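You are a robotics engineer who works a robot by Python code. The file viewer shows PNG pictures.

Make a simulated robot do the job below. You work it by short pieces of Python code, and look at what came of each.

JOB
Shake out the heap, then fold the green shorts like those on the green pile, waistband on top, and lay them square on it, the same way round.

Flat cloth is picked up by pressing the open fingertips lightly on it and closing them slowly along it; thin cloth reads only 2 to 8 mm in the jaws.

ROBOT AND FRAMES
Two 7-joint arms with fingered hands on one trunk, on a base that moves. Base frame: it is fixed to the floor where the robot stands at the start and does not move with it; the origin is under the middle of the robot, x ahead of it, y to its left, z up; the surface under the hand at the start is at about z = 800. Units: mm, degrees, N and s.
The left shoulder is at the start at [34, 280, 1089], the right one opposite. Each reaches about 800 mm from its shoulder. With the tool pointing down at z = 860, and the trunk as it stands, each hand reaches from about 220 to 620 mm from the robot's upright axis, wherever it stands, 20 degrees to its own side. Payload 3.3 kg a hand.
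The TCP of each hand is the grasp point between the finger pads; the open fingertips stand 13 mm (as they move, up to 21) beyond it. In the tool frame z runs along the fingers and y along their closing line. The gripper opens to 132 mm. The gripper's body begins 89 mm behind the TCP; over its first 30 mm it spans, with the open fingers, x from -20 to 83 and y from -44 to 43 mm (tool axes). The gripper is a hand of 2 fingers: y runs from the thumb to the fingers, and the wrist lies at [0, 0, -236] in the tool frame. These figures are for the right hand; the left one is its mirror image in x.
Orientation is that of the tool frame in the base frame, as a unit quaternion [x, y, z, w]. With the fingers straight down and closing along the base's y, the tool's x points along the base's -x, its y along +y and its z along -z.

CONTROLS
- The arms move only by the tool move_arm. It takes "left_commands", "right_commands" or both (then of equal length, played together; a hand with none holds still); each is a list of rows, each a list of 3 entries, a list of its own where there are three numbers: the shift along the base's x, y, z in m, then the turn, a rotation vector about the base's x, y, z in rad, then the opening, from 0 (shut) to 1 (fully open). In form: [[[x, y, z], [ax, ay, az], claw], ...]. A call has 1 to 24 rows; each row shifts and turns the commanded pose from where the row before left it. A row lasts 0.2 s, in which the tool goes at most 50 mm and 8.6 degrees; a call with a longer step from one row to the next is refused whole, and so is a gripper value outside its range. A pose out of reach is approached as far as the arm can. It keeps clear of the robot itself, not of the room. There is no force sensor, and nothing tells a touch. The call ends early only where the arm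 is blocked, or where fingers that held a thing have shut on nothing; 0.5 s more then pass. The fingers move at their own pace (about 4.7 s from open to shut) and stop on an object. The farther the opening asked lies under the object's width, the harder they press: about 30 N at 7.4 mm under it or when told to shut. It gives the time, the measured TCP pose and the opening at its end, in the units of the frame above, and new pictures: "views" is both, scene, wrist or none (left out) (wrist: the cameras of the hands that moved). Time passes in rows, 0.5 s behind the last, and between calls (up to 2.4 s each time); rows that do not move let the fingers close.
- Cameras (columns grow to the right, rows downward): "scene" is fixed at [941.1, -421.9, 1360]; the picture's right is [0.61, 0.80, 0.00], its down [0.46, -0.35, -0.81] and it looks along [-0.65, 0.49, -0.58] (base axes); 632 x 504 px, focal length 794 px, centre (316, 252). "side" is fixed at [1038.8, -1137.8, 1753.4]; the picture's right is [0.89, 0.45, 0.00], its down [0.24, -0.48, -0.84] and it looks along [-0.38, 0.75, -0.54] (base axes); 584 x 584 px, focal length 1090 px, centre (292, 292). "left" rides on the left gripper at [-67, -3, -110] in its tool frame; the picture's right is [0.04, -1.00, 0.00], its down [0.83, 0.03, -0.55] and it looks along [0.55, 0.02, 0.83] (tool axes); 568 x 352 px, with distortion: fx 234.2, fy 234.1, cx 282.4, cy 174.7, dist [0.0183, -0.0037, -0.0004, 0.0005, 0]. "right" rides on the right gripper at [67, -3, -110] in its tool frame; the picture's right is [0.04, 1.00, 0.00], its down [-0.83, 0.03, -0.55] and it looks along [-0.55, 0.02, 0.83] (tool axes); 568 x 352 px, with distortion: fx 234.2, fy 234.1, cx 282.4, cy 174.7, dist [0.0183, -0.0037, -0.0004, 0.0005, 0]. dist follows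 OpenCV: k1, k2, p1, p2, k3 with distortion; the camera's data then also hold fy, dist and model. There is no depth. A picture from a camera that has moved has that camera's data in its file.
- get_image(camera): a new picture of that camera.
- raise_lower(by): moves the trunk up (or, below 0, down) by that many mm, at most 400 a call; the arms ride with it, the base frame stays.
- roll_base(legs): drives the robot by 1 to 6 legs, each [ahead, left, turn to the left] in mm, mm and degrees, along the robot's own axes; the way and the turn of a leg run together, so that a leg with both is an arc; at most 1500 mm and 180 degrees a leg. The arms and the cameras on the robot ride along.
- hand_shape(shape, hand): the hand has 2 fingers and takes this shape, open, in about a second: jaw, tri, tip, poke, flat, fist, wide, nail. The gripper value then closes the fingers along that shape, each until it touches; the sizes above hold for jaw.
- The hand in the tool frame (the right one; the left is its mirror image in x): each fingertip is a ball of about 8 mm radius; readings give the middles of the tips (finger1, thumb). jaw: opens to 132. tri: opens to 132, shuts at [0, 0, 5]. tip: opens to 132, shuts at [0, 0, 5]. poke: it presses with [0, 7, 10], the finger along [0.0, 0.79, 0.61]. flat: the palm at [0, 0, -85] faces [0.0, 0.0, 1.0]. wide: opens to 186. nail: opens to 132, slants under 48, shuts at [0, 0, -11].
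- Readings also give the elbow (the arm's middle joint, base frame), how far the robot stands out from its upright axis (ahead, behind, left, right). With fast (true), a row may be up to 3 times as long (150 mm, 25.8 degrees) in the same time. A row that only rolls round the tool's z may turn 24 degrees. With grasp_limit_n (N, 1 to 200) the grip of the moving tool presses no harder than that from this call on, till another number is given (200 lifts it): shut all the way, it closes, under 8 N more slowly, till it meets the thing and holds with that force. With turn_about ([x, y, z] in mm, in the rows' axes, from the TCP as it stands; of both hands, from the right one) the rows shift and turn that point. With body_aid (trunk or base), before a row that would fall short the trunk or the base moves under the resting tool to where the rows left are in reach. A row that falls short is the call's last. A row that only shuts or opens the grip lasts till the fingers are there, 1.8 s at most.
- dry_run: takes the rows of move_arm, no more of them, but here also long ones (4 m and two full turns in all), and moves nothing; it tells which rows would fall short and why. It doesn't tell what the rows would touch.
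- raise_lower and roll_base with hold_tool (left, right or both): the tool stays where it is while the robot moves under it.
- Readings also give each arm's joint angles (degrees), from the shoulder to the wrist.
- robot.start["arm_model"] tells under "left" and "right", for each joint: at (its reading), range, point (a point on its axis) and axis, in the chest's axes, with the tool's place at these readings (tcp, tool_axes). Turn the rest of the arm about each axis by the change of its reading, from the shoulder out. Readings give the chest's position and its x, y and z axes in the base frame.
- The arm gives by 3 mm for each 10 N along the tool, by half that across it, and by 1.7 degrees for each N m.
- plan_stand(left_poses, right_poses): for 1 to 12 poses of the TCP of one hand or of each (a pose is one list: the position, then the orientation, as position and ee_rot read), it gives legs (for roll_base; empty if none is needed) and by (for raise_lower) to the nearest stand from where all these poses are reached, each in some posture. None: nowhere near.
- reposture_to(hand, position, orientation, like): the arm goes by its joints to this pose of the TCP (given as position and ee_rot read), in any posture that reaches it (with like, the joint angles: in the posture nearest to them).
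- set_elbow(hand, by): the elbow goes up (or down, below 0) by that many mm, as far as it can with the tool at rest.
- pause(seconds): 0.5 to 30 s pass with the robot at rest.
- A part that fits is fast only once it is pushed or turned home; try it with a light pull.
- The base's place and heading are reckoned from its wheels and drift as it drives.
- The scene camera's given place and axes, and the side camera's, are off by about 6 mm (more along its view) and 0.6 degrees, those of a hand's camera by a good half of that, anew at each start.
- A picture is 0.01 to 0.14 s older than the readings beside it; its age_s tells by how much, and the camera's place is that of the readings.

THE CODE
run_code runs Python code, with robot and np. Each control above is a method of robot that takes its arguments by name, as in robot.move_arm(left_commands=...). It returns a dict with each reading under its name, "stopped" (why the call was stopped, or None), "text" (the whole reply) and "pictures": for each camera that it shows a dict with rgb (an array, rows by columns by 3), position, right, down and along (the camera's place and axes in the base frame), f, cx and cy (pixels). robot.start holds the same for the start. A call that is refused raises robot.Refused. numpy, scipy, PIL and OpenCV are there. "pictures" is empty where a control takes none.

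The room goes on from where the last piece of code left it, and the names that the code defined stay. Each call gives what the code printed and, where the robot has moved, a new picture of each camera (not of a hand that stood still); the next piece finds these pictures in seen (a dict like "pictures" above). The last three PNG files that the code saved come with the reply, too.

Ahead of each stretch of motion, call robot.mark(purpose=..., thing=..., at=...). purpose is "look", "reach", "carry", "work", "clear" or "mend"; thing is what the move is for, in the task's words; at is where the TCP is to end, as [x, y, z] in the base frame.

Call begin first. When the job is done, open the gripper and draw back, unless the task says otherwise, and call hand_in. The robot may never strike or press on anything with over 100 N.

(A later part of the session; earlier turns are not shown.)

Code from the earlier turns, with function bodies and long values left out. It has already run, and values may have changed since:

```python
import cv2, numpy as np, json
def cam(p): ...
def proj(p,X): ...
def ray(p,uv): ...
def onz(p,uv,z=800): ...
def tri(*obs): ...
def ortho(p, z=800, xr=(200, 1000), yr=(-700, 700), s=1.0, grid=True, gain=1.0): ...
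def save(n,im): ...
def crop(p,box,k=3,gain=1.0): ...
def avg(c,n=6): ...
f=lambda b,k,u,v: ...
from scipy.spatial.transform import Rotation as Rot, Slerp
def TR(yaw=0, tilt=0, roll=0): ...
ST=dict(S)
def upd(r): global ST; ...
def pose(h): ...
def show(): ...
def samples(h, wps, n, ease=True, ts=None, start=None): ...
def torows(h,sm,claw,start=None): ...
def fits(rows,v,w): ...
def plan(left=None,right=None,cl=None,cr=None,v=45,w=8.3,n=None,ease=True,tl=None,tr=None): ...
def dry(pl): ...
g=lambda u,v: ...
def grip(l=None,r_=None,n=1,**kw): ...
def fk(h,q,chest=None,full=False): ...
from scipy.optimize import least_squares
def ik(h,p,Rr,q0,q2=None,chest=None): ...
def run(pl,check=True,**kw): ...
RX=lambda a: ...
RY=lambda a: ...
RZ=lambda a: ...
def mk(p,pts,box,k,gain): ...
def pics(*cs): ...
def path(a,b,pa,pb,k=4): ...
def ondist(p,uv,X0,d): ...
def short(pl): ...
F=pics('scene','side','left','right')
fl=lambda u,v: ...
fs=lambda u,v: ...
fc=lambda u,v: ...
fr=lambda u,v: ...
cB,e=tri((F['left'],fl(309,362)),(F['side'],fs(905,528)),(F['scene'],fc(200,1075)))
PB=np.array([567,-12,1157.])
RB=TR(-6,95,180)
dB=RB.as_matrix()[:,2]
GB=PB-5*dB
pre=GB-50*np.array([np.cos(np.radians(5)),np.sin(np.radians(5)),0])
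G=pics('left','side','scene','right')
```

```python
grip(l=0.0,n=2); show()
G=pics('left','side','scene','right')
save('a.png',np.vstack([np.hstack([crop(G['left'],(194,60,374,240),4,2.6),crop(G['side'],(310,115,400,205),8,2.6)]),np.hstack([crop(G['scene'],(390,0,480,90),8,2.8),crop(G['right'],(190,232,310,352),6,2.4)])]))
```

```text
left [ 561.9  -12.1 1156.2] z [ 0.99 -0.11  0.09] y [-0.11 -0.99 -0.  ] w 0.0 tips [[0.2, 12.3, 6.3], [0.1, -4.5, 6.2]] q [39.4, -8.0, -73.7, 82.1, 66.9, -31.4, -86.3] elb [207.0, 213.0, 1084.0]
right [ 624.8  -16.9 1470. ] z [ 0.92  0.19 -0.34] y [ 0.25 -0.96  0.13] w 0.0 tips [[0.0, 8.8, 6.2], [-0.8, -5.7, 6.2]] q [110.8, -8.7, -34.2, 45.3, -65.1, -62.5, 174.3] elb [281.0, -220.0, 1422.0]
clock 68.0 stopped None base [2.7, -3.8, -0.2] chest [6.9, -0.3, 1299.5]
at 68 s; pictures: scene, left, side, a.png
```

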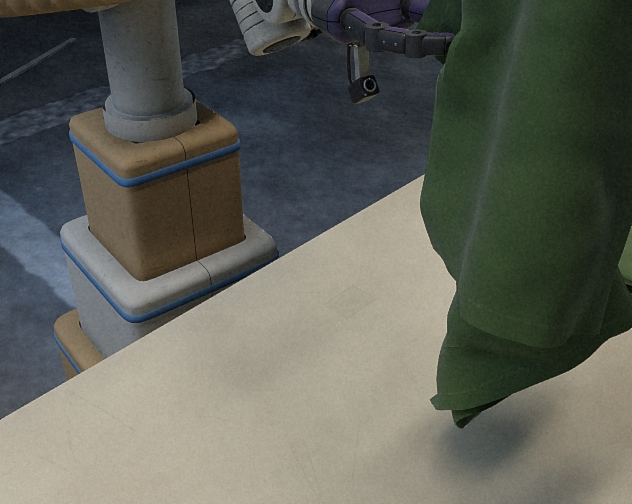

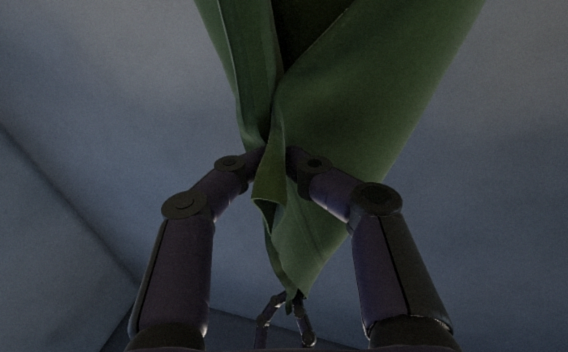

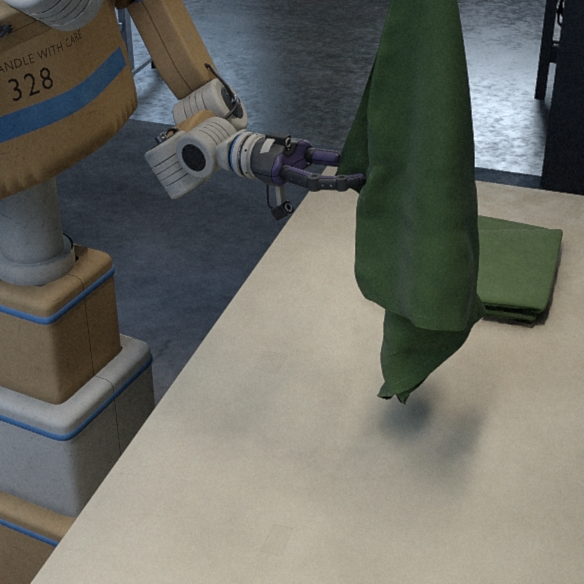

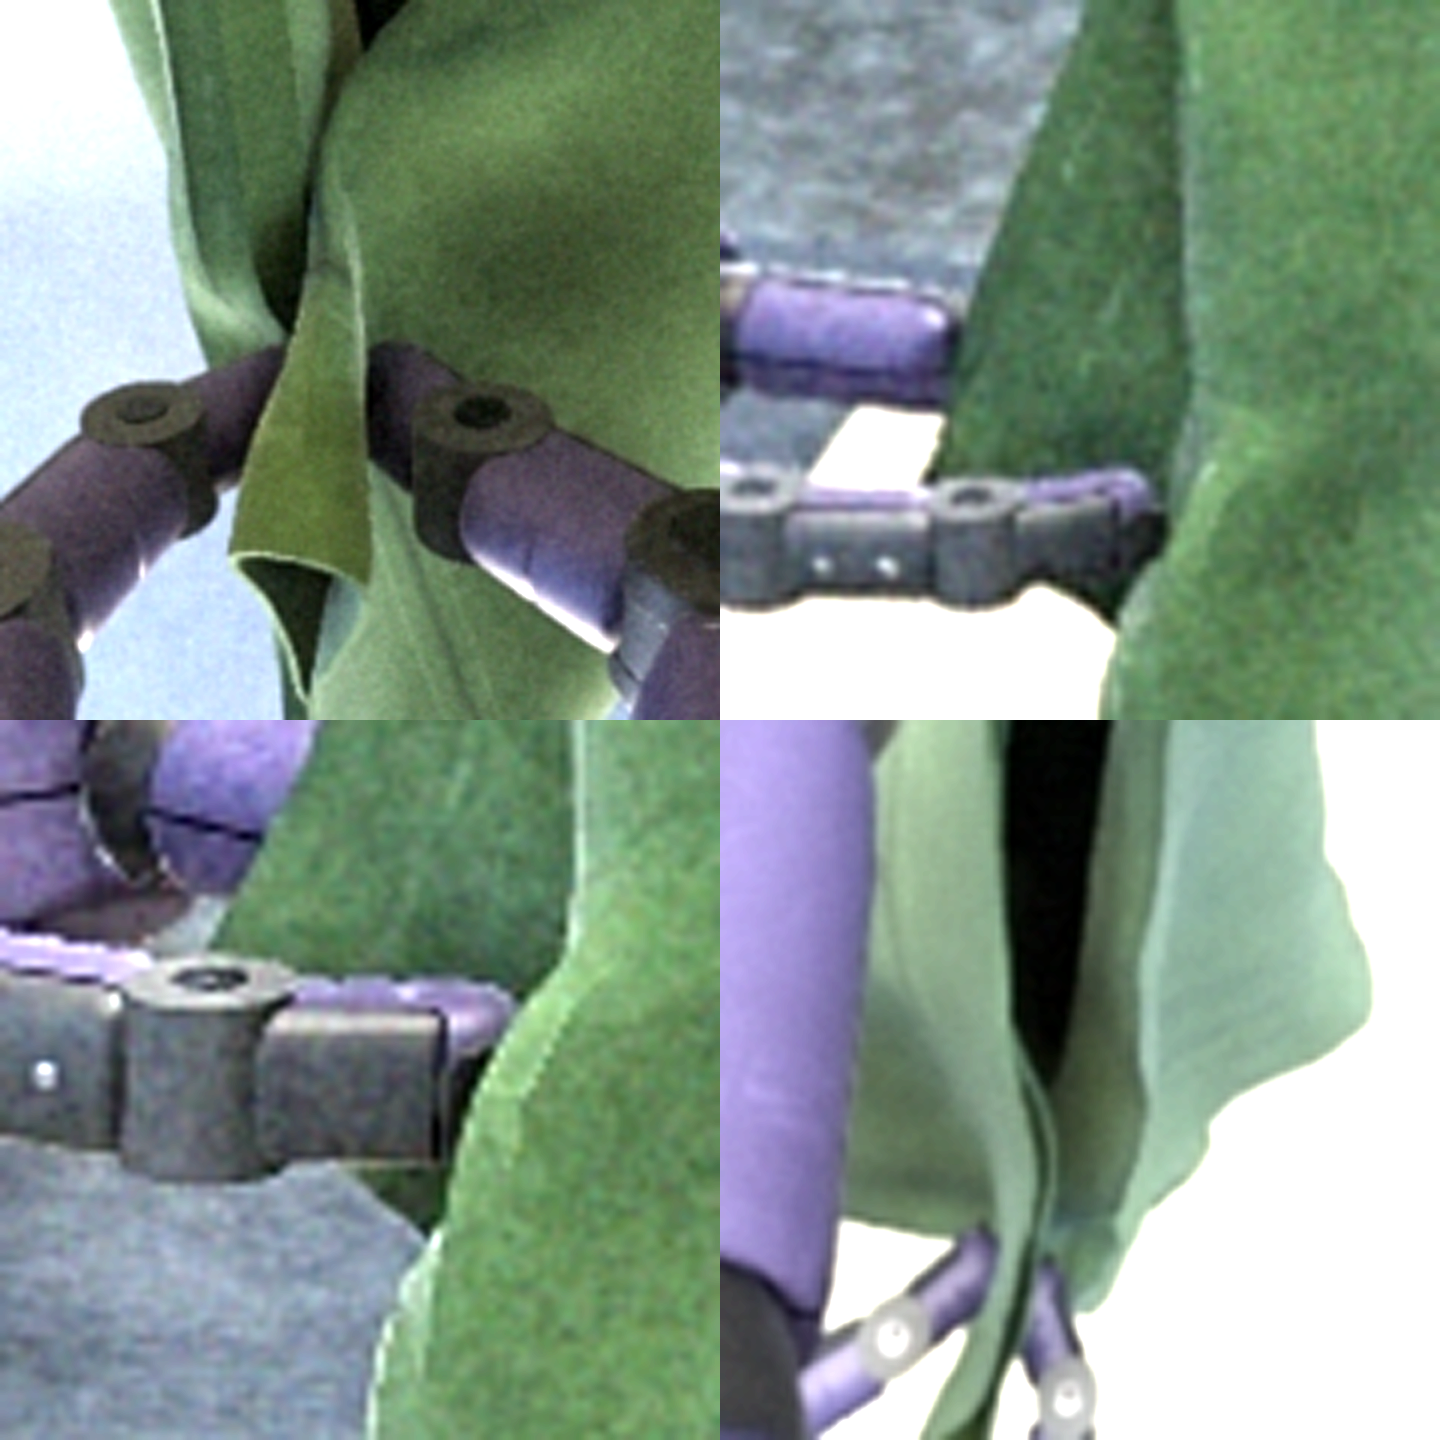

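```python
pL,_=pose('left'); pR,_=pose('right')
m0=(pL+pR)/2; d0=(pL-pR); L0=np.linalg.norm(d0); print(L0)
m1=np.array([560,0,1400.]); d1=np.array([-0.0,1,0])
wl=[];wr=[]
for t in np.arange(1,7)/6:
    a=t*np.pi/2; d=np.cos(a)*d0/L0+np.sin(a)*d1; d/=np.linalg.norm(d)
    Ln=L0+(312-L0)*t-12*np.sin(np.pi*t); m=m0+(m1-m0)*t
    wl.append((m+d*Ln/2,TR(-6+(-10+6)*t,95+(60-95)*t,180+(97-180)*t)))
    wr.append((m-d*Ln/2,TR(12+(20-12)*t,70+(60-70)*t,-172+(-102+172)*t)))
ts=np.arange(1,7)/6
pl=plan(left=wl,right=wr,tl=ts,tr=ts,v=40,w=7.5)
print(len(pl['left_commands']),short(pl))
robot.mark(purpose='work',thing='green shorts (spread by the waistband)',at=wl[-1][0].tolist())
r=run(pl); show()
```

```text
320.07794363248456
15 every row is in reach
left [ 560.4  156.4 1400.5] z [ 0.85 -0.15 -0.5 ] y [-0.51 -0.04 -0.86] w 0.0 tips [[0.2, 12.3, 6.3], [0.1, -4.5, 6.2]] q [76.2, -8.6, -10.8, 99.1, 7.5, -114.6, -171.9] elb [307.0, 231.0, 1257.0]
right [ 559.3 -156.1 1399.7] z [ 0.81  0.29 -0.5 ] y [ 0.53 -0.03  0.85] w 0.0 tips [[0.0, 8.8, 6.2], [-0.8, -5.7, 6.2]] q [126.6, 30.5, -79.5, 90.0, -74.4, -9.4, 145.8] elb [232.0, -404.0, 1462.0]
clock 72.8 stopped None base [2.7, -3.8, -0.2] chest [7.0, -0.9, 1300.0]
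at 73 s; pictures: scene, right, left, side
```

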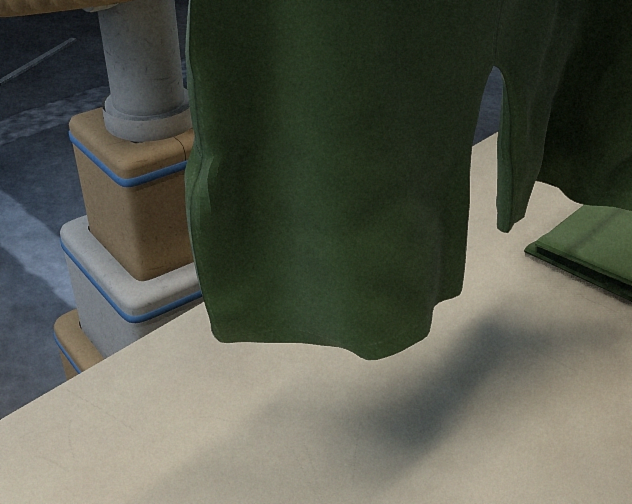

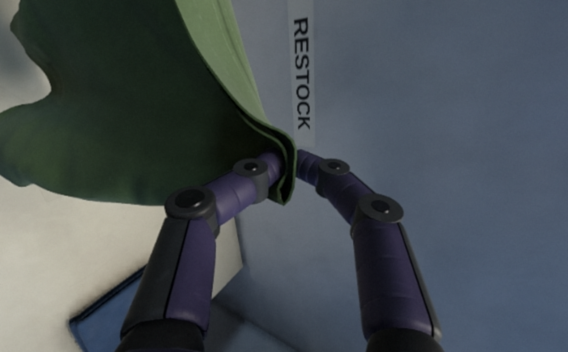

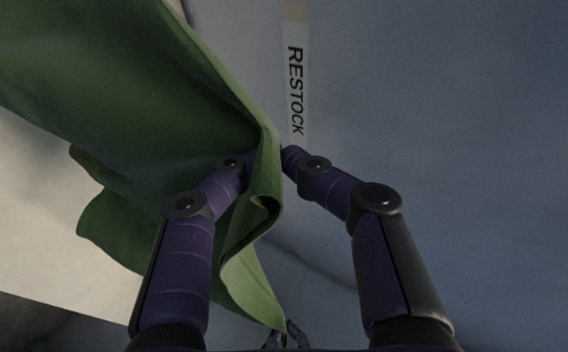

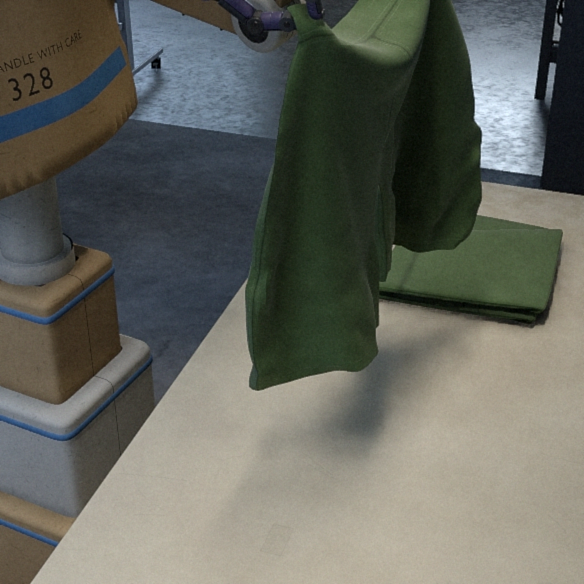

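```python
q0=np.array(ST['left_joint angles'])
for q2 in (-5,5,15,30):
    q0,e=ik('left',*pose('left'),q0,q2); print(q2,q0,e,fk('left',q0,full=True)[2][3].round())
robot.mark(purpose='work',thing='green shorts (free the left wrist for the shake)',at=pose('left')[0].tolist())
r=upd(robot.set_elbow(hand='left',by=190)); show(); print(r['text'][:600])
```

```text
-5 [  76.   -9.  -11.   98.    8. -114. -172.] 0.1 [ 308.  229. 1256.]
5 [  76.   -8.  -11.   98.    8. -114. -172.] 0.5 [ 308.  234. 1256.]
15 [  76.   -8.  -11.   98.    8. -114. -172.] 0.8 [ 308.  234. 1256.]
30 [  76.   -8.  -12.   98.    9. -114. -172.] 1.4 [ 308.  234. 1256.]
left [ 560.4  156.4 1400.6] z [ 0.85 -0.15 -0.5 ] y [-0.51 -0.04 -0.86] w 0.0 tips [[0.2, 12.3, 6.3], [0.1, -4.5, 6.2]] q [76.2, -8.6, -10.8, 99.1, 7.5, -114.6, -171.9] elb [307.0, 231.0, 1258.0]
right [ 559.3 -156.  1399.7] z [ 0.81  0.29 -0.5 ] y [ 0.53 -0.03  0.85] w 0.0 tips [[0.0, 8.8, 6.2], [-0.8, -5.7, 6.2]] q [126.6, 30.5, -79.5, 90.0, -74.4, -9.4, 145.8] elb [232.0, -404.0, 1462.0]
clock 73.6 stopped None base [2.7, -3.8, -0.2] chest [7.0, -0.8, 1300.0]
clock: 73.6
left_position: [560.4, 156.4, 1400.6]
left_ee_rot: [-0.597, 0.627, -0.402, 0.298]
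left_width: 0.0
left_shape: jaw
left_fingertips: [[0.2, 12.3, 6.3], [0.1, -4.5, 6.2]]
left_joint angles: [76.2, -8.6, -10.8, 99.1, 7.5, -114.6, -171.9]
left_elbow: [307.0, 231.0, 1258.0]
left hand out of reach, approached as far as the arm can: row 1
right_position: [559.3, -156.0, 1399.7]
right_ee_rot: [0.571, 0.652, 0.435, 0.243]
right_width: 0.0
right_shape: jaw
right_fingertips: [[0.0, 8.8, 6.2], [-0.8, -5.7, 6.2]]
right_joint angles: [126.6, 30.5, -79.5, 90.0, -74.4, -9.4, 145.8]
right_elbow: [23
at 74 s; pictures: scene, side
```

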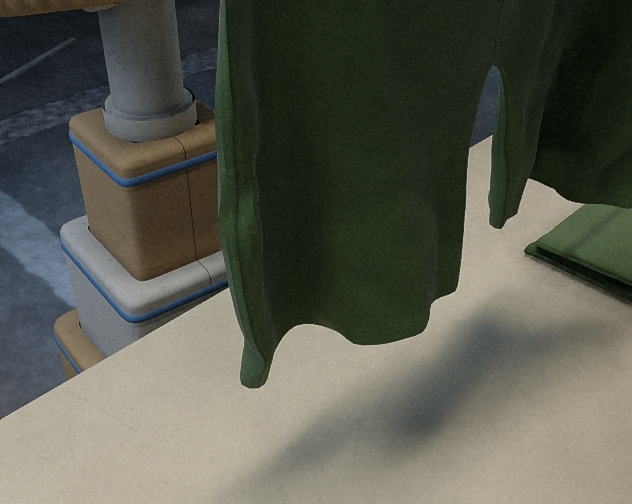

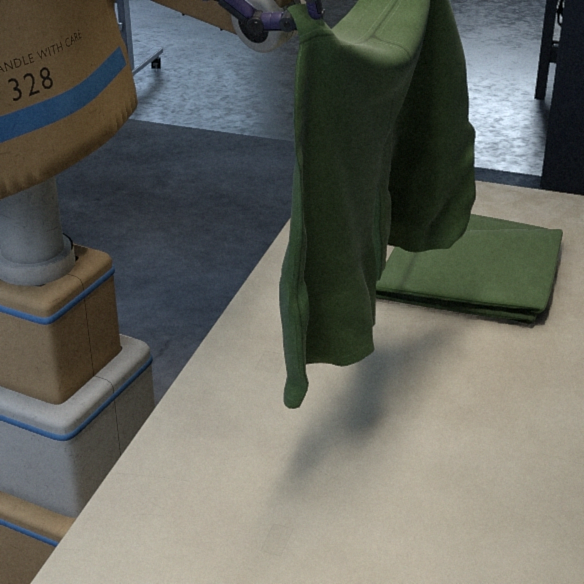

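```python
def selfmotion(h,p,Rr,q0,j=2,vals=None):
    q=np.array(q0,float); out=[]
    for v in vals:
        def res(x):
            P,Ro=fk(h,x); return np.concatenate([P-p,200*(Rot.from_matrix(Ro)*Rr.inv()).as_rotvec(),[x[j]-v]])
        s=least_squares(res,q,max_nfev=60); q=s.x
        out.append((q.round(0),round(float(np.linalg.norm(s.fun)),1),fk(h,q,full=True)[2][3].round()))
    return out
for o in selfmotion('left',*pose('left'),ST['left_joint angles'],2,np.arange(-10,-101,-10)): print(o)
print()
for o in selfmotion('left',np.array([600,165,1400.]),TR(-10,75,110),ST['left_joint angles'],2,np.arange(-10,-101,-10)): print(o)
```

```text
(array([  76.,   -9.,  -10.,   98.,    6., -114., -171.]), 0.0, array([ 308.,  229., 1256.]))
(array([  78.,   -4.,  -20.,   97.,   26., -115., -182.]), 0.0, array([ 312.,  251., 1265.]))
(array([  82.,    1.,  -30.,   95.,   46., -117., -192.]), 0.0, array([ 315.,  271., 1282.]))
(array([  87.,    5.,  -40.,   92.,   64., -121., -201.]), 0.0, array([ 315.,  288., 1304.]))
(array([  92.,    8.,  -50.,   88.,   79., -126., -208.]), 0.0, array([ 313.,  301., 1329.]))
(array([  98.,   11.,  -60.,   84.,   92., -132., -213.]), 0.0, array([ 309.,  311., 1353.]))
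(array([ 104.,   13.,  -70.,   81.,  102., -139., -215.]), 0.0, array([ 303.,  318., 1376.]))
(array([ 109.,   14.,  -80.,   78.,  110., -147., -216.]), 0.0, array([ 296.,  322., 1398.]))
(array([ 114.,   14.,  -90.,   75.,  117., -154., -216.]), 0.0, array([ 288.,  322., 1418.]))
(array([ 119.,   13., -100.,   71.,  124., -162., -215.]), 0.0, array([ 279.,  319., 1436.]))

(array([  66.,   -8.,  -10.,  103.,    9.,  -93., -163.]), 0.0, array([ 296.,  236., 1205.]))
(array([  69.,   -5.,  -20.,  101.,   41.,  -94., -184.]), 0.0, array([ 302.,  246., 1218.]))
(array([  76.,   -3.,  -30.,   94.,   78.,  -96., -210.]), 0.0, array([ 310.,  252., 1251.]))
(array([  83.,    1.,  -40.,   87.,  104., -104., -227.]), 0.0, array([ 315.,  266., 1286.]))
(array([  88.,    5.,  -50.,   84.,  115., -112., -228.]), 0.0, array([ 315.,  285., 1308.]))
(array([  93.,    9.,  -60.,   81.,  121., -119., -225.]), 0.0, array([ 314.,  300., 1328.]))
(array([  98.,   11.,  -70.,   79.,  126., -126., -222.]), 0.0, array([ 310.,  311., 1348.]))
(array([ 103.,   13.,  -80.,   77.,  131., -133., -218.]), 0.0, array([ 305.,  318., 1367.]))
(array([ 108.,   14.,  -90.,   76.,  136., -139., -214.]), 0.0, array([ 300.,  322., 1386.]))
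(array([ 112.,   14., -100.,   74.,  140., -145., -209.]), 0.0, array([ 293.,  321., 1404.]))
at 74 s; pictures: none, as the robot has not moved
```

```python
def full(pl):
    t=robot.dry_run(**{k:v[:24] for k,v in pl.items()})['text']; return ' | '.join(l for l in t.split('\n') if 'fingertips at' not in l and 'pictures' not in l)
for x,t in [(700,45),(750,45),(800,45),(850,45),(700,0),(750,20)]:
    pl=plan(right=[([x,-250,830],TR(0,t))],n=4); s=full(pl); print(x,t,s[s.find('('):][:330])
O=np.array([301.,0]); TA=8.0
def UV(u,v,z): 
    c,s=np.cos(np.radians(TA)),np.sin(np.radians(TA)); return np.array([O[0]+c*u-s*v,O[1]+s*u+c*v,z])
def toUV(p):
    c,s=np.cos(np.radians(TA)),np.sin(np.radians(TA)); d=np.array(p[:2])-O; return np.array([c*d[0]+s*d[1],-s*d[0]+c*d[1]]).round(1)
H=pics('side','scene','left','right')
save('a.png',np.hstack([crop(H['side'],(230,0,500,420),2,2.2),cv2.resize(crop(H['scene'],(170,0,632,420),2,2.4),(924,840))]))
print('hem R',tri((H['side'],(293,407)),(H['scene'],(254,387))))
```

```text
700 45 (row 4: joint 3 at its end (1 is at the shoulder); short by 48.0 mm and 7.0 degrees; the last pose is in reach with the trunk moved by -200.0 mm; with body_aid the robot looks for a place from which the rows are in reach)
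750 45 (row 3: joint 3 at its end (1 is at the shoulder); short by 11.0 mm and 2.0 degrees; the last pose is in reach with the trunk moved by -200.0 mm; with body_aid the robot looks for a place from which the rows are in reach)
800 45 (row 3: joint 3 at its end (1 is at the shoulder); short by 73.0 mm and 11.0 degrees; no clear posture reaches the last pose from here; it does with the base 100.0 mm ahead and 0.0 to the left and the trunk moved by -300.0; with body_aid the robot looks for a place from which the rows are in reach)
850 45 (row 3: joint 3 at its end (1 is at the shoulder); short by 130.0 mm and 18.0 degrees; no clear posture reaches the last pose from here; it does with the base 200.0 mm ahead and 0.0 to the left and the trunk moved by -150.0; with body_aid the robot looks for a place from which the rows are in reach)
700 0 (row 3: joint 3 at its end (1 is at the shoulder); short by 132.0 mm and 21.0 degrees; no clear posture reaches the last pose from here; it does with the base 200.0 mm ahead and 0.0 to the left and the trunk moved by -150.0; with body_aid the robot looks for a place from which the rows are in reach)
750 20 (row 3: joint 3 at its end (1 is at the shoulder); short by 102.0 mm and 15.0 degrees; no clear posture reaches the last pose from here; it does with the base 200.0 mm ahead and 0.0 to the left; with body_aid the robot looks for a place from which the rows are in reach)
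hem R (array([ 561.6, -193.7,  912.7]), [0.8, 0.8])
at 78 s; pictures: scene, side, a.png
```

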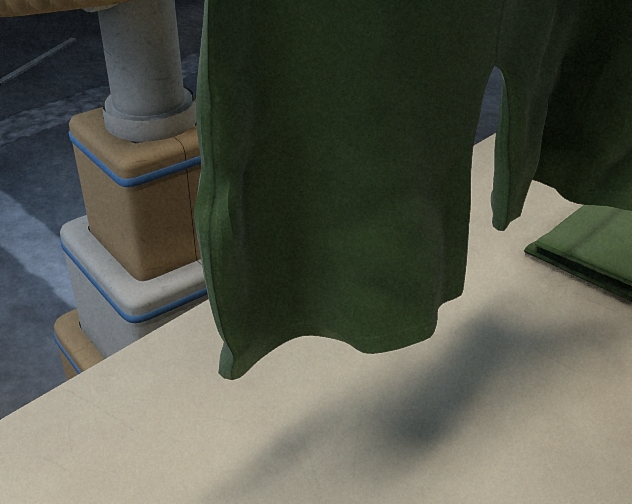

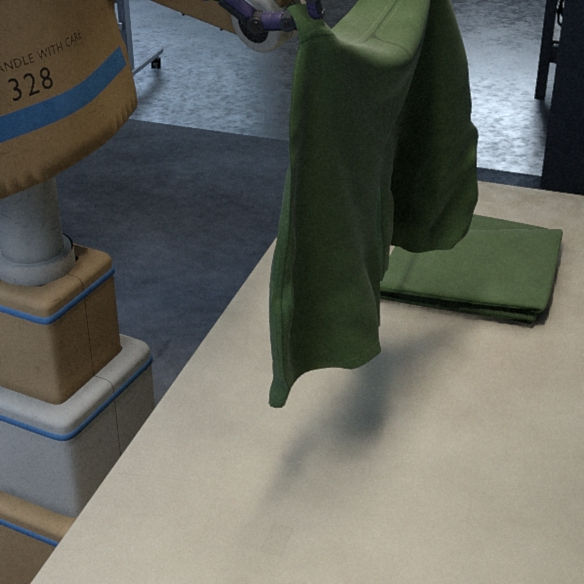

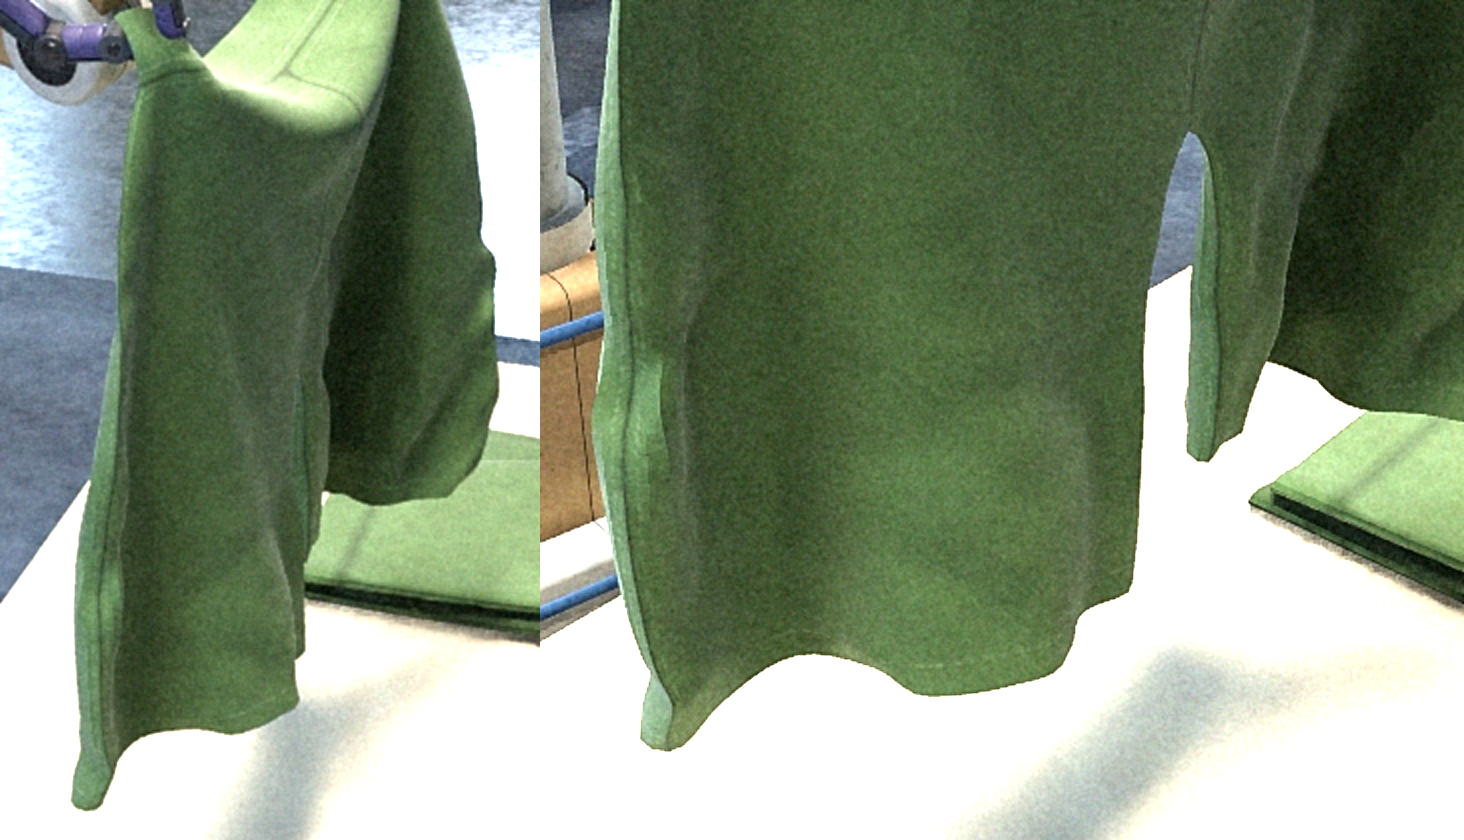

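```python
def leg_to(x,y,hd):
    bx,by,bh=ST['robot x, y, heading']; th=np.radians(hd-bh); d=np.array([x-bx,y-by])
    a=np.radians(bh)+th/2; Rm=np.array([[np.cos(a),np.sin(a)],[-np.sin(a),np.cos(a)]])
    v=Rm@d/(np.sinc(th/2/np.pi)); return [round(float(v[0]),1),round(float(v[1]),1),round(float(hd-bh),1)]
b=UV(-290,-150,0); lg=leg_to(b[0],b[1],8); print(b,lg)
robot.mark(purpose='carry',thing='green shorts (to the free middle of the table)',at=UV(270,6,1400).tolist())
r=upd(robot.roll_base(legs=[lg])); show()
print(toUV(pose('left')[0]),toUV(pose('right')[0]),toUV(ST['robot x, y, heading']))
```

```text
[  34.69822521 -188.90040959    0.        ] [19.4, -187.0, 8.2]
left [ 564.9   50.6 1400.6] z [ 0.87 -0.02 -0.5 ] y [-0.5  -0.11 -0.86] w 0.0 tips [[0.2, 12.3, 6.3], [0.1, -4.5, 6.2]] q [76.2, -8.6, -10.9, 99.0, 7.5, -114.6, -171.9] elb [303.0, 90.0, 1258.0]
right [ 608.4 -259.2 1399.7] z [ 0.76  0.41 -0.51] y [0.54 0.05 0.84] w 0.0 tips [[0.0, 8.8, 6.2], [-0.8, -5.7, 6.2]] q [126.5, 30.8, -79.4, 89.8, -74.2, -9.0, 145.1] elb [319.0, -551.0, 1461.0]
clock 80.0 stopped None base [34.2, -184.7, 8.3] chest [39.4, -183.8, 1300.0]
[268.4  13.4] [ 268.3 -299.5] [-289.9 -145.8]
at 80 s; pictures: scene, right, left, side
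```

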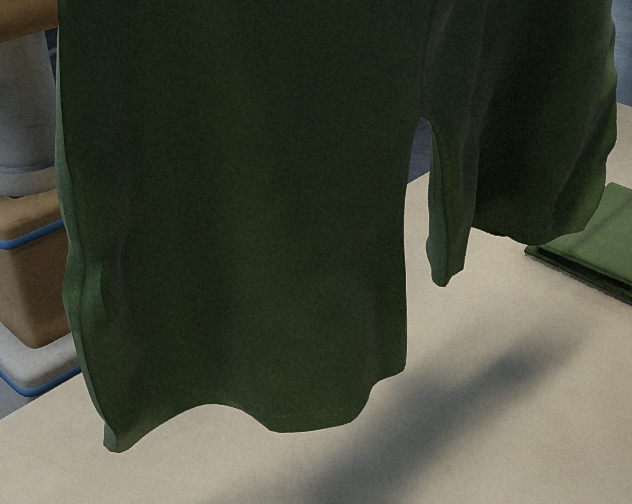

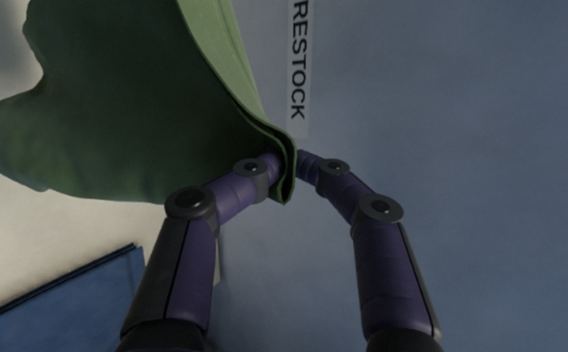

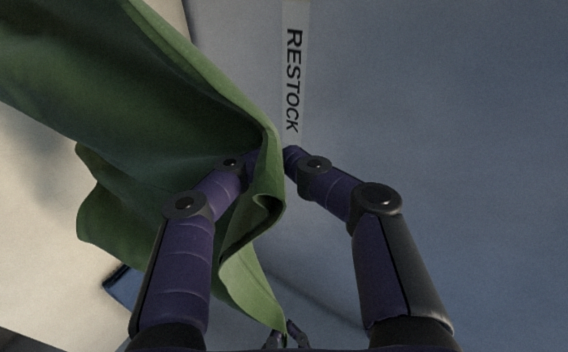

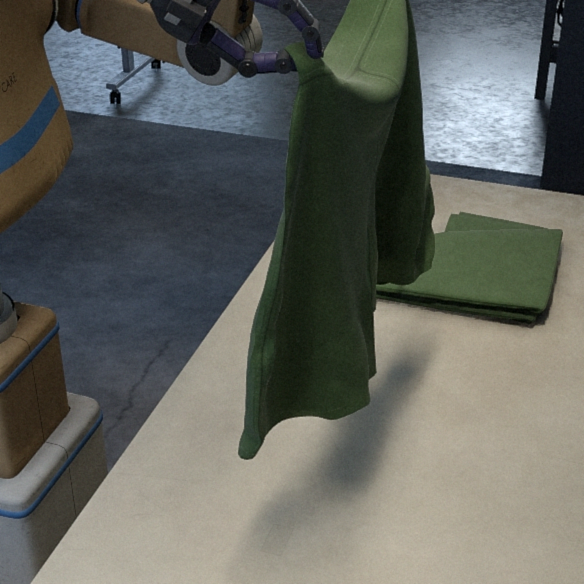

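```python
VC=-150; HW=162
RLh=TR(0,76,100); RRh=TR(26,66,-98)
pl=plan(left=[(UV(310,VC+HW,1410),RLh)],right=[(UV(310,VC-HW,1410),RRh)],v=25,w=7)
du=UV(1,0,0)-UV(0,0,0)
def frow(du_,dz): return [((du*du_+np.array([0,0,dz]))/1000).tolist(),[0,0,0],0.0]
sh=[frow(35,95),frow(0,0),frow(-35,-95),frow(0,0)]*2
pl={k:v+sh for k,v in pl.items()}
print(len(pl['left_commands']),full(pl))
robot.mark(purpose='work',thing='green shorts (shake out)',at=UV(310,VC+HW,1410).tolist())
r=run(pl,fast=True); show()
```

```text
12 every row is in reach
left [ 605.7   56.6 1410.1] z [ 0.97 -0.   -0.24] y [-0.23 -0.18 -0.96] w 0.0 tips [[0.2, 12.3, 6.3], [0.1, -4.5, 6.2]] q [67.8, -8.7, -4.2, 101.4, -25.7, -92.9, -143.3] elb [293.0, 91.0, 1217.0]
right [ 650.8 -264.2 1410.7] z [ 0.82  0.4  -0.4 ] y [0.42 0.05 0.91] w 0.0 tips [[0.0, 8.8, 6.2], [-0.8, -5.7, 6.2]] q [121.4, 31.5, -78.0, 85.9, -67.4, -16.9, 134.5] elb [331.0, -552.0, 1442.0]
clock 86.6 stopped None base [34.1, -184.6, 8.3] chest [39.0, -182.3, 1300.8]
at 87 s; pictures: scene, right, left, side
```

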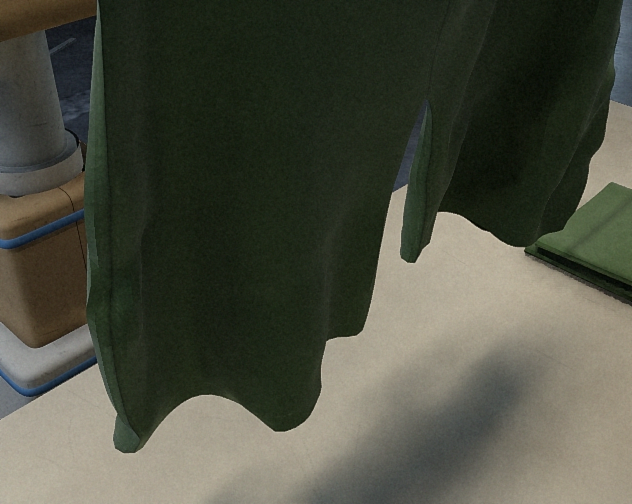

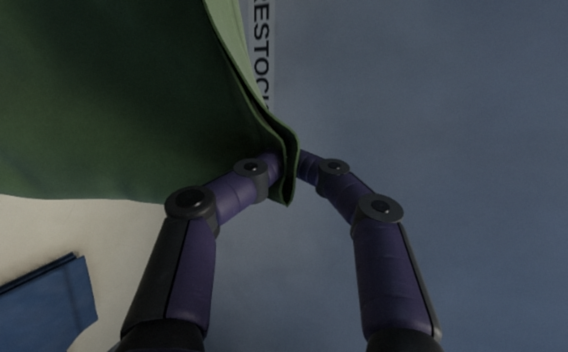

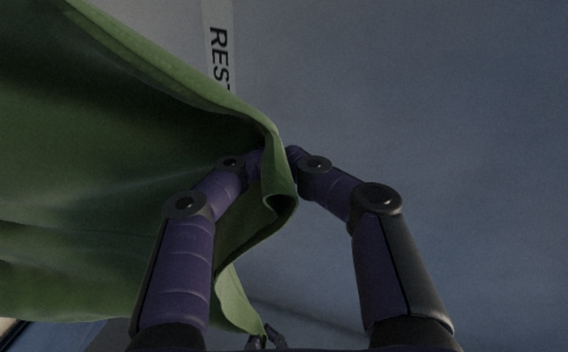

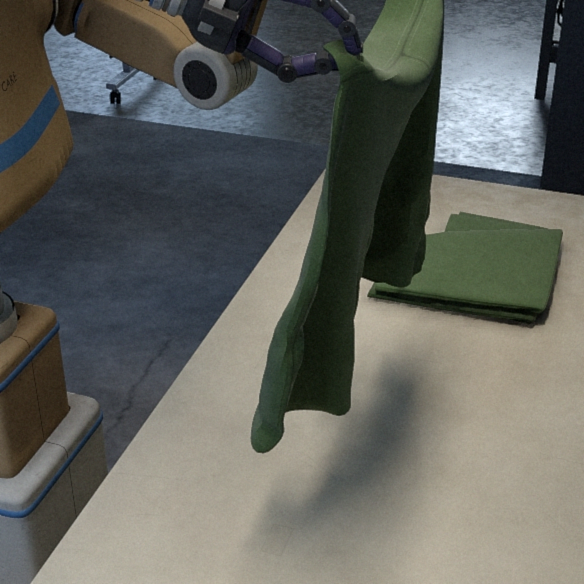

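```python
def laydown(uend=25,zend=838,aL=(-20,42,92),aR=(48,42,-90),u1=485):
    keys=[(365,1395),(430,1370),(u1,1345),(u1-3,1280),(u1-15,1215),(u1-45,1170)]
    n=11; a=np.array(keys[-1],float); b=np.array([uend+70,zend+22.])
    keys+=[tuple(a+(b-a)*(i+1)/n) for i in range(n)]+[(uend+42,zend+8),(uend+20,zend+2),(uend+6,zend),(uend,zend)]
    N=len(keys); sl=[];sr=[]
    for i,(u,z) in enumerate(keys):
        t=np.clip((i-4)/(N-7),0,1); s=min(1,(i+1)/3)
        l=np.array([0,76,100.])+s*np.array([2,4,0]); r_=np.array([26,66,-98.])+s*np.array([-2,12,0])
        l=l+(np.array(aL)-l)*t; r_=r_+(np.array(aR)-r_)*t
        sl.append((UV(u,VC+HW,z),TR(*l))); sr.append((UV(u,VC-HW,z),TR(*r_)))
    return {'left_commands':torows('left',sl,0.0),'right_commands':torows('right',sr,0.0)},sl,sr
for kw in [dict(),dict(uend=40),dict(uend=40,aL=(-30,35,92),aR=(50,35,-90)),dict(uend=25,aL=(-35,45,92),aR=(55,45,-90))]:
    pl,sl,sr=laydown(**kw); print(kw,len(sl),full(pl))
for h,s in (('left',sl),('right',sr)):
    q=np.array(ST[h+'_joint angles'])
    for p,Rr in s[::2]:
        q,e=ik(h,p,Rr,q); print(h,q,e)
```

```text
{} 21 every row is in reach
{'uend': 40} 21 every row is in reach
{'uend': 40, 'aL': (-30, 35, 92), 'aR': (50, 35, -90)} 21 every row is in reach
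{'uend': 25, 'aL': (-35, 45, 92), 'aR': (55, 45, -90)} 21 every row is in reach
left [  70.   -2.  -13.   88.  -19.  -78. -141.] 0.0
left [  80.   -3.  -23.   45.   -4.  -43. -146.] 0.0
left [  63.    5.  -37.   57.    2.  -37. -135.] 0.0
left [  50.   14.  -38.   78.   -5.  -42. -131.] 0.0
left [  40.   22.  -37.   92.  -13.  -44. -126.] 0.0
left [  31.   29.  -38.  102.  -17.  -43. -123.] 0.0
left [  23.   35.  -41.  108.  -18.  -40. -124.] 0.0
left [  15.   40.  -44.  111.  -15.  -36. -128.] 0.0
left [   8.   43.  -48.  111.  -12.  -33. -135.] 0.0
left [   5.   46.  -51.  114.  -14.  -34. -137.] 0.0
left [   2.   47.  -52.  117.  -10.  -34. -140.] 0.0
right [116.  29. -82.  76. -54. -19. 124.] 0.0
right [104.  14. -90.  40. -25.  -8. 106.] 0.0
right [ 90.  22. -95.  57.  -9. -18. 104.] 0.0
right [ 85.  32. -99.  77.  -5. -24. 102.] 0.0
right [  82.   40. -103.   91.   -3.  -26.   99.] 0.0
right [  78.   45. -107.  100.    1.  -27.   93.] 0.0
right [  73.   49. -112.  106.    6.  -27.   85.] 0.0
right [  67.   51. -117.  109.   12.  -27.   76.] 0.0
right [  60.   50. -122.  109.   17.  -26.   67.] 0.0
right [  59.   51. -125.  113.   16.  -28.   62.] 0.0
right [  56.   52. -126.  115.   20.  -29.   57.] 0.0
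at 90 s; pictures: scene, side
```

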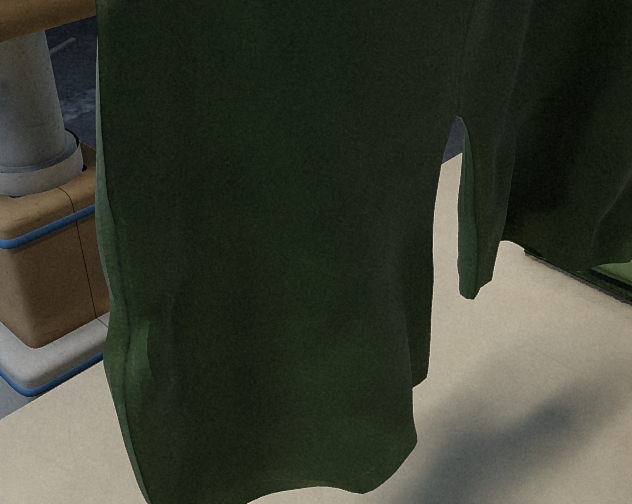

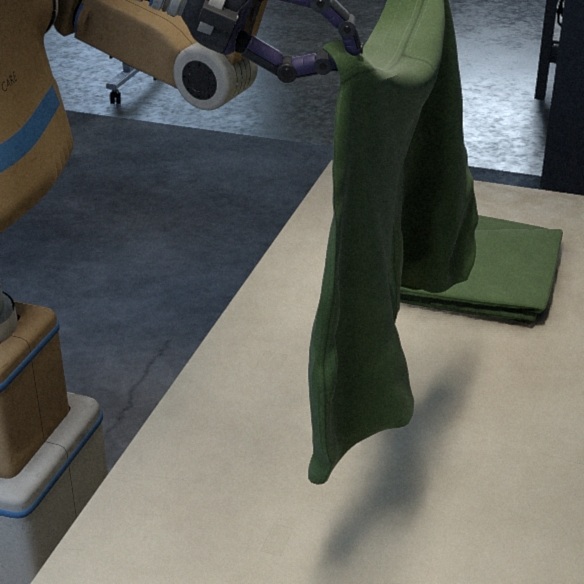

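```python
upd(robot.pause(seconds=4))
pl,sl,sr=laydown(uend=30,zend=831)
robot.mark(purpose='work',thing='green shorts (lay out flat)',at=sl[-1][0].tolist())
print(full(pl)); t0=ST['clock']
r=run(pl,check=False,fast=True); show(); print(ST['clock']-t0)
```

```text
every row is in reach
left [329.1  16.1 831.4] z [ 0.63 -0.23 -0.75] y [-0.71  0.22 -0.67] w 0.0 tips [[0.2, 12.3, 6.3], [0.3, -2.7, 4.8]] q [-4.6, 37.2, -50.0, 118.3, 6.2, -49.2, -148.6] elb [-13.0, 255.0, 1054.0]
right [ 373.2 -304.5  831.6] z [ 0.44  0.5  -0.74] y [0.5  0.55 0.67] w 0.0 tips [[0.0, 8.8, 6.2], [-0.8, -5.7, 6.2]] q [54.0, 49.6, -122.6, 117.0, 19.0, -39.0, 61.9] elb [278.0, -639.0, 1165.0]
clock 102.0 stopped None base [34.2, -184.6, 8.3] chest [36.2, -182.5, 1299.3]
5.5
at 102 s; pictures: scene, right, left, side
```

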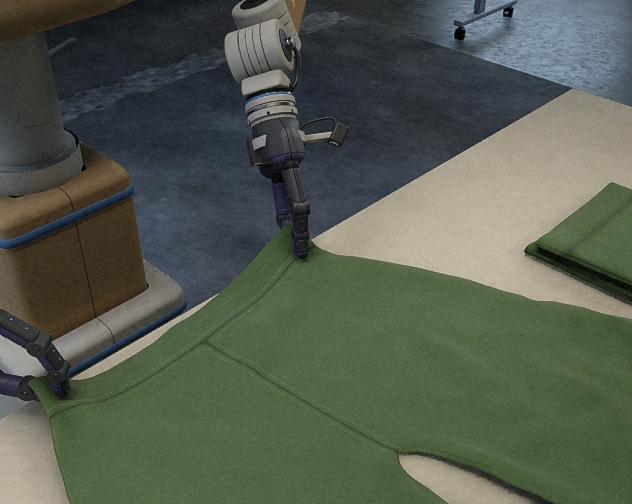

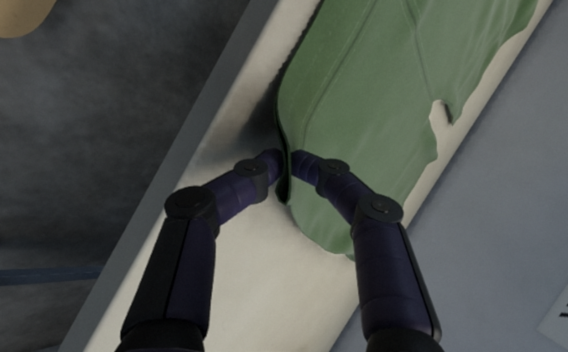

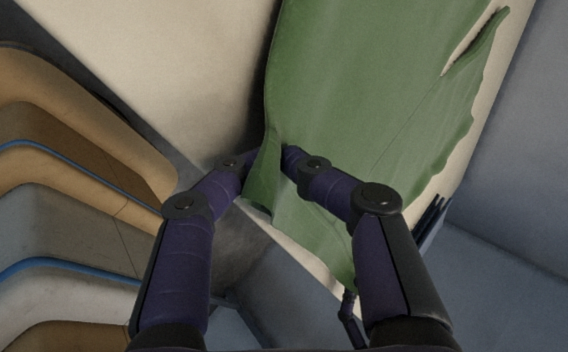

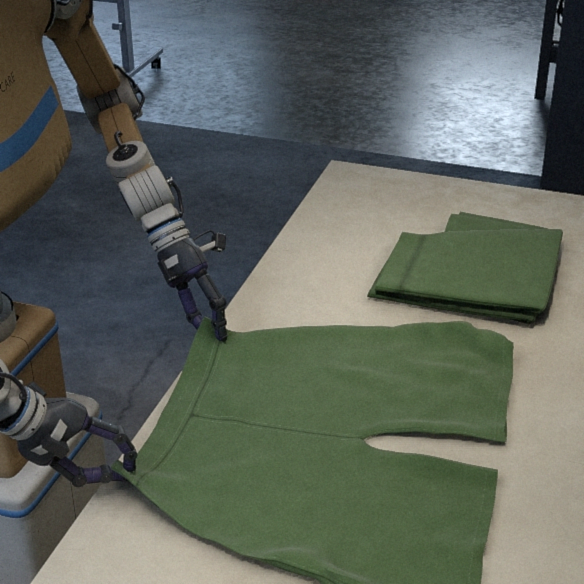

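```python
def orthoUV(p,z=803,ur=(-60,720),vr=(-650,650),s=1.2,gain=1.3,grid=True):
    us=np.arange(ur[1],ur[0],-1/s); vs=np.arange(vr[1],vr[0],-1/s)
    VV,UU=np.meshgrid(vs,us); c,sn=np.cos(np.radians(TA)),np.sin(np.radians(TA))
    X=np.stack([O[0]+c*UU-sn*VV,O[1]+sn*UU+c*VV,np.full_like(UU,z)],-1)
    uv=proj(p,X).astype(np.float32)
    im=cv2.remap(np.ascontiguousarray(p['rgb']),uv[...,0],uv[...,1],cv2.INTER_CUBIC)
    im=np.clip(im.astype(float)*gain,0,255).astype(np.uint8)
    if grid:
        ov=im.copy()
        for x in range(int(np.ceil(ur[0]/50)*50),ur[1]+1,50):
            r=int(round((ur[1]-x)*s)); cv2.line(ov,(0,r),(im.shape[1],r),(255,255,0) if x%100==0 else (150,150,150),1)
        for y in range(int(np.ceil(vr[0]/50)*50),vr[1]+1,50):
            c=int(round((vr[1]-y)*s)); cv2.line(ov,(c,0),(c,im.shape[0]),(255,255,0) if y%100==0 else (150,150,150),1)
        im=cv2.addWeighted(im,0.72,ov,0.28,0)
        for x in range(int(np.ceil(ur[0]/100)*100),ur[1]+1,100):
            cv2.putText(im,str(x),(2,int((ur[1]-x)*s)-2),0,0.5,(255,0,0),1)
        for y in range(int(np.ceil(vr[0]/100)*100),vr[1]+1,100):
            cv2.putText(im,str(y),(int((vr[1]-y)*s)+2,14),0,0.5,(255,0,0),1)
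    return im
J={c:avg(c,3) for c in ('side','scene','left','right')}
save('a.png',orthoUV(J['side']))
save('b.png',np.vstack([crop(J['right'],(0,0,568,352),2,2.4),crop(J['left'],(0,0,568,352),2,1.8)]))
save('c.png',np.hstack([orthoUV(J['right'],z=0,ur=(-400,700),vr=(-1200,400),s=0.5,gain=3),orthoUV(J['right'],z=806,ur=(-60,673),vr=(-650,300),s=0.75,gain=1.8)[:550]]))
```

```text
at 102 s; pictures: a.png, b.png, c.png
```

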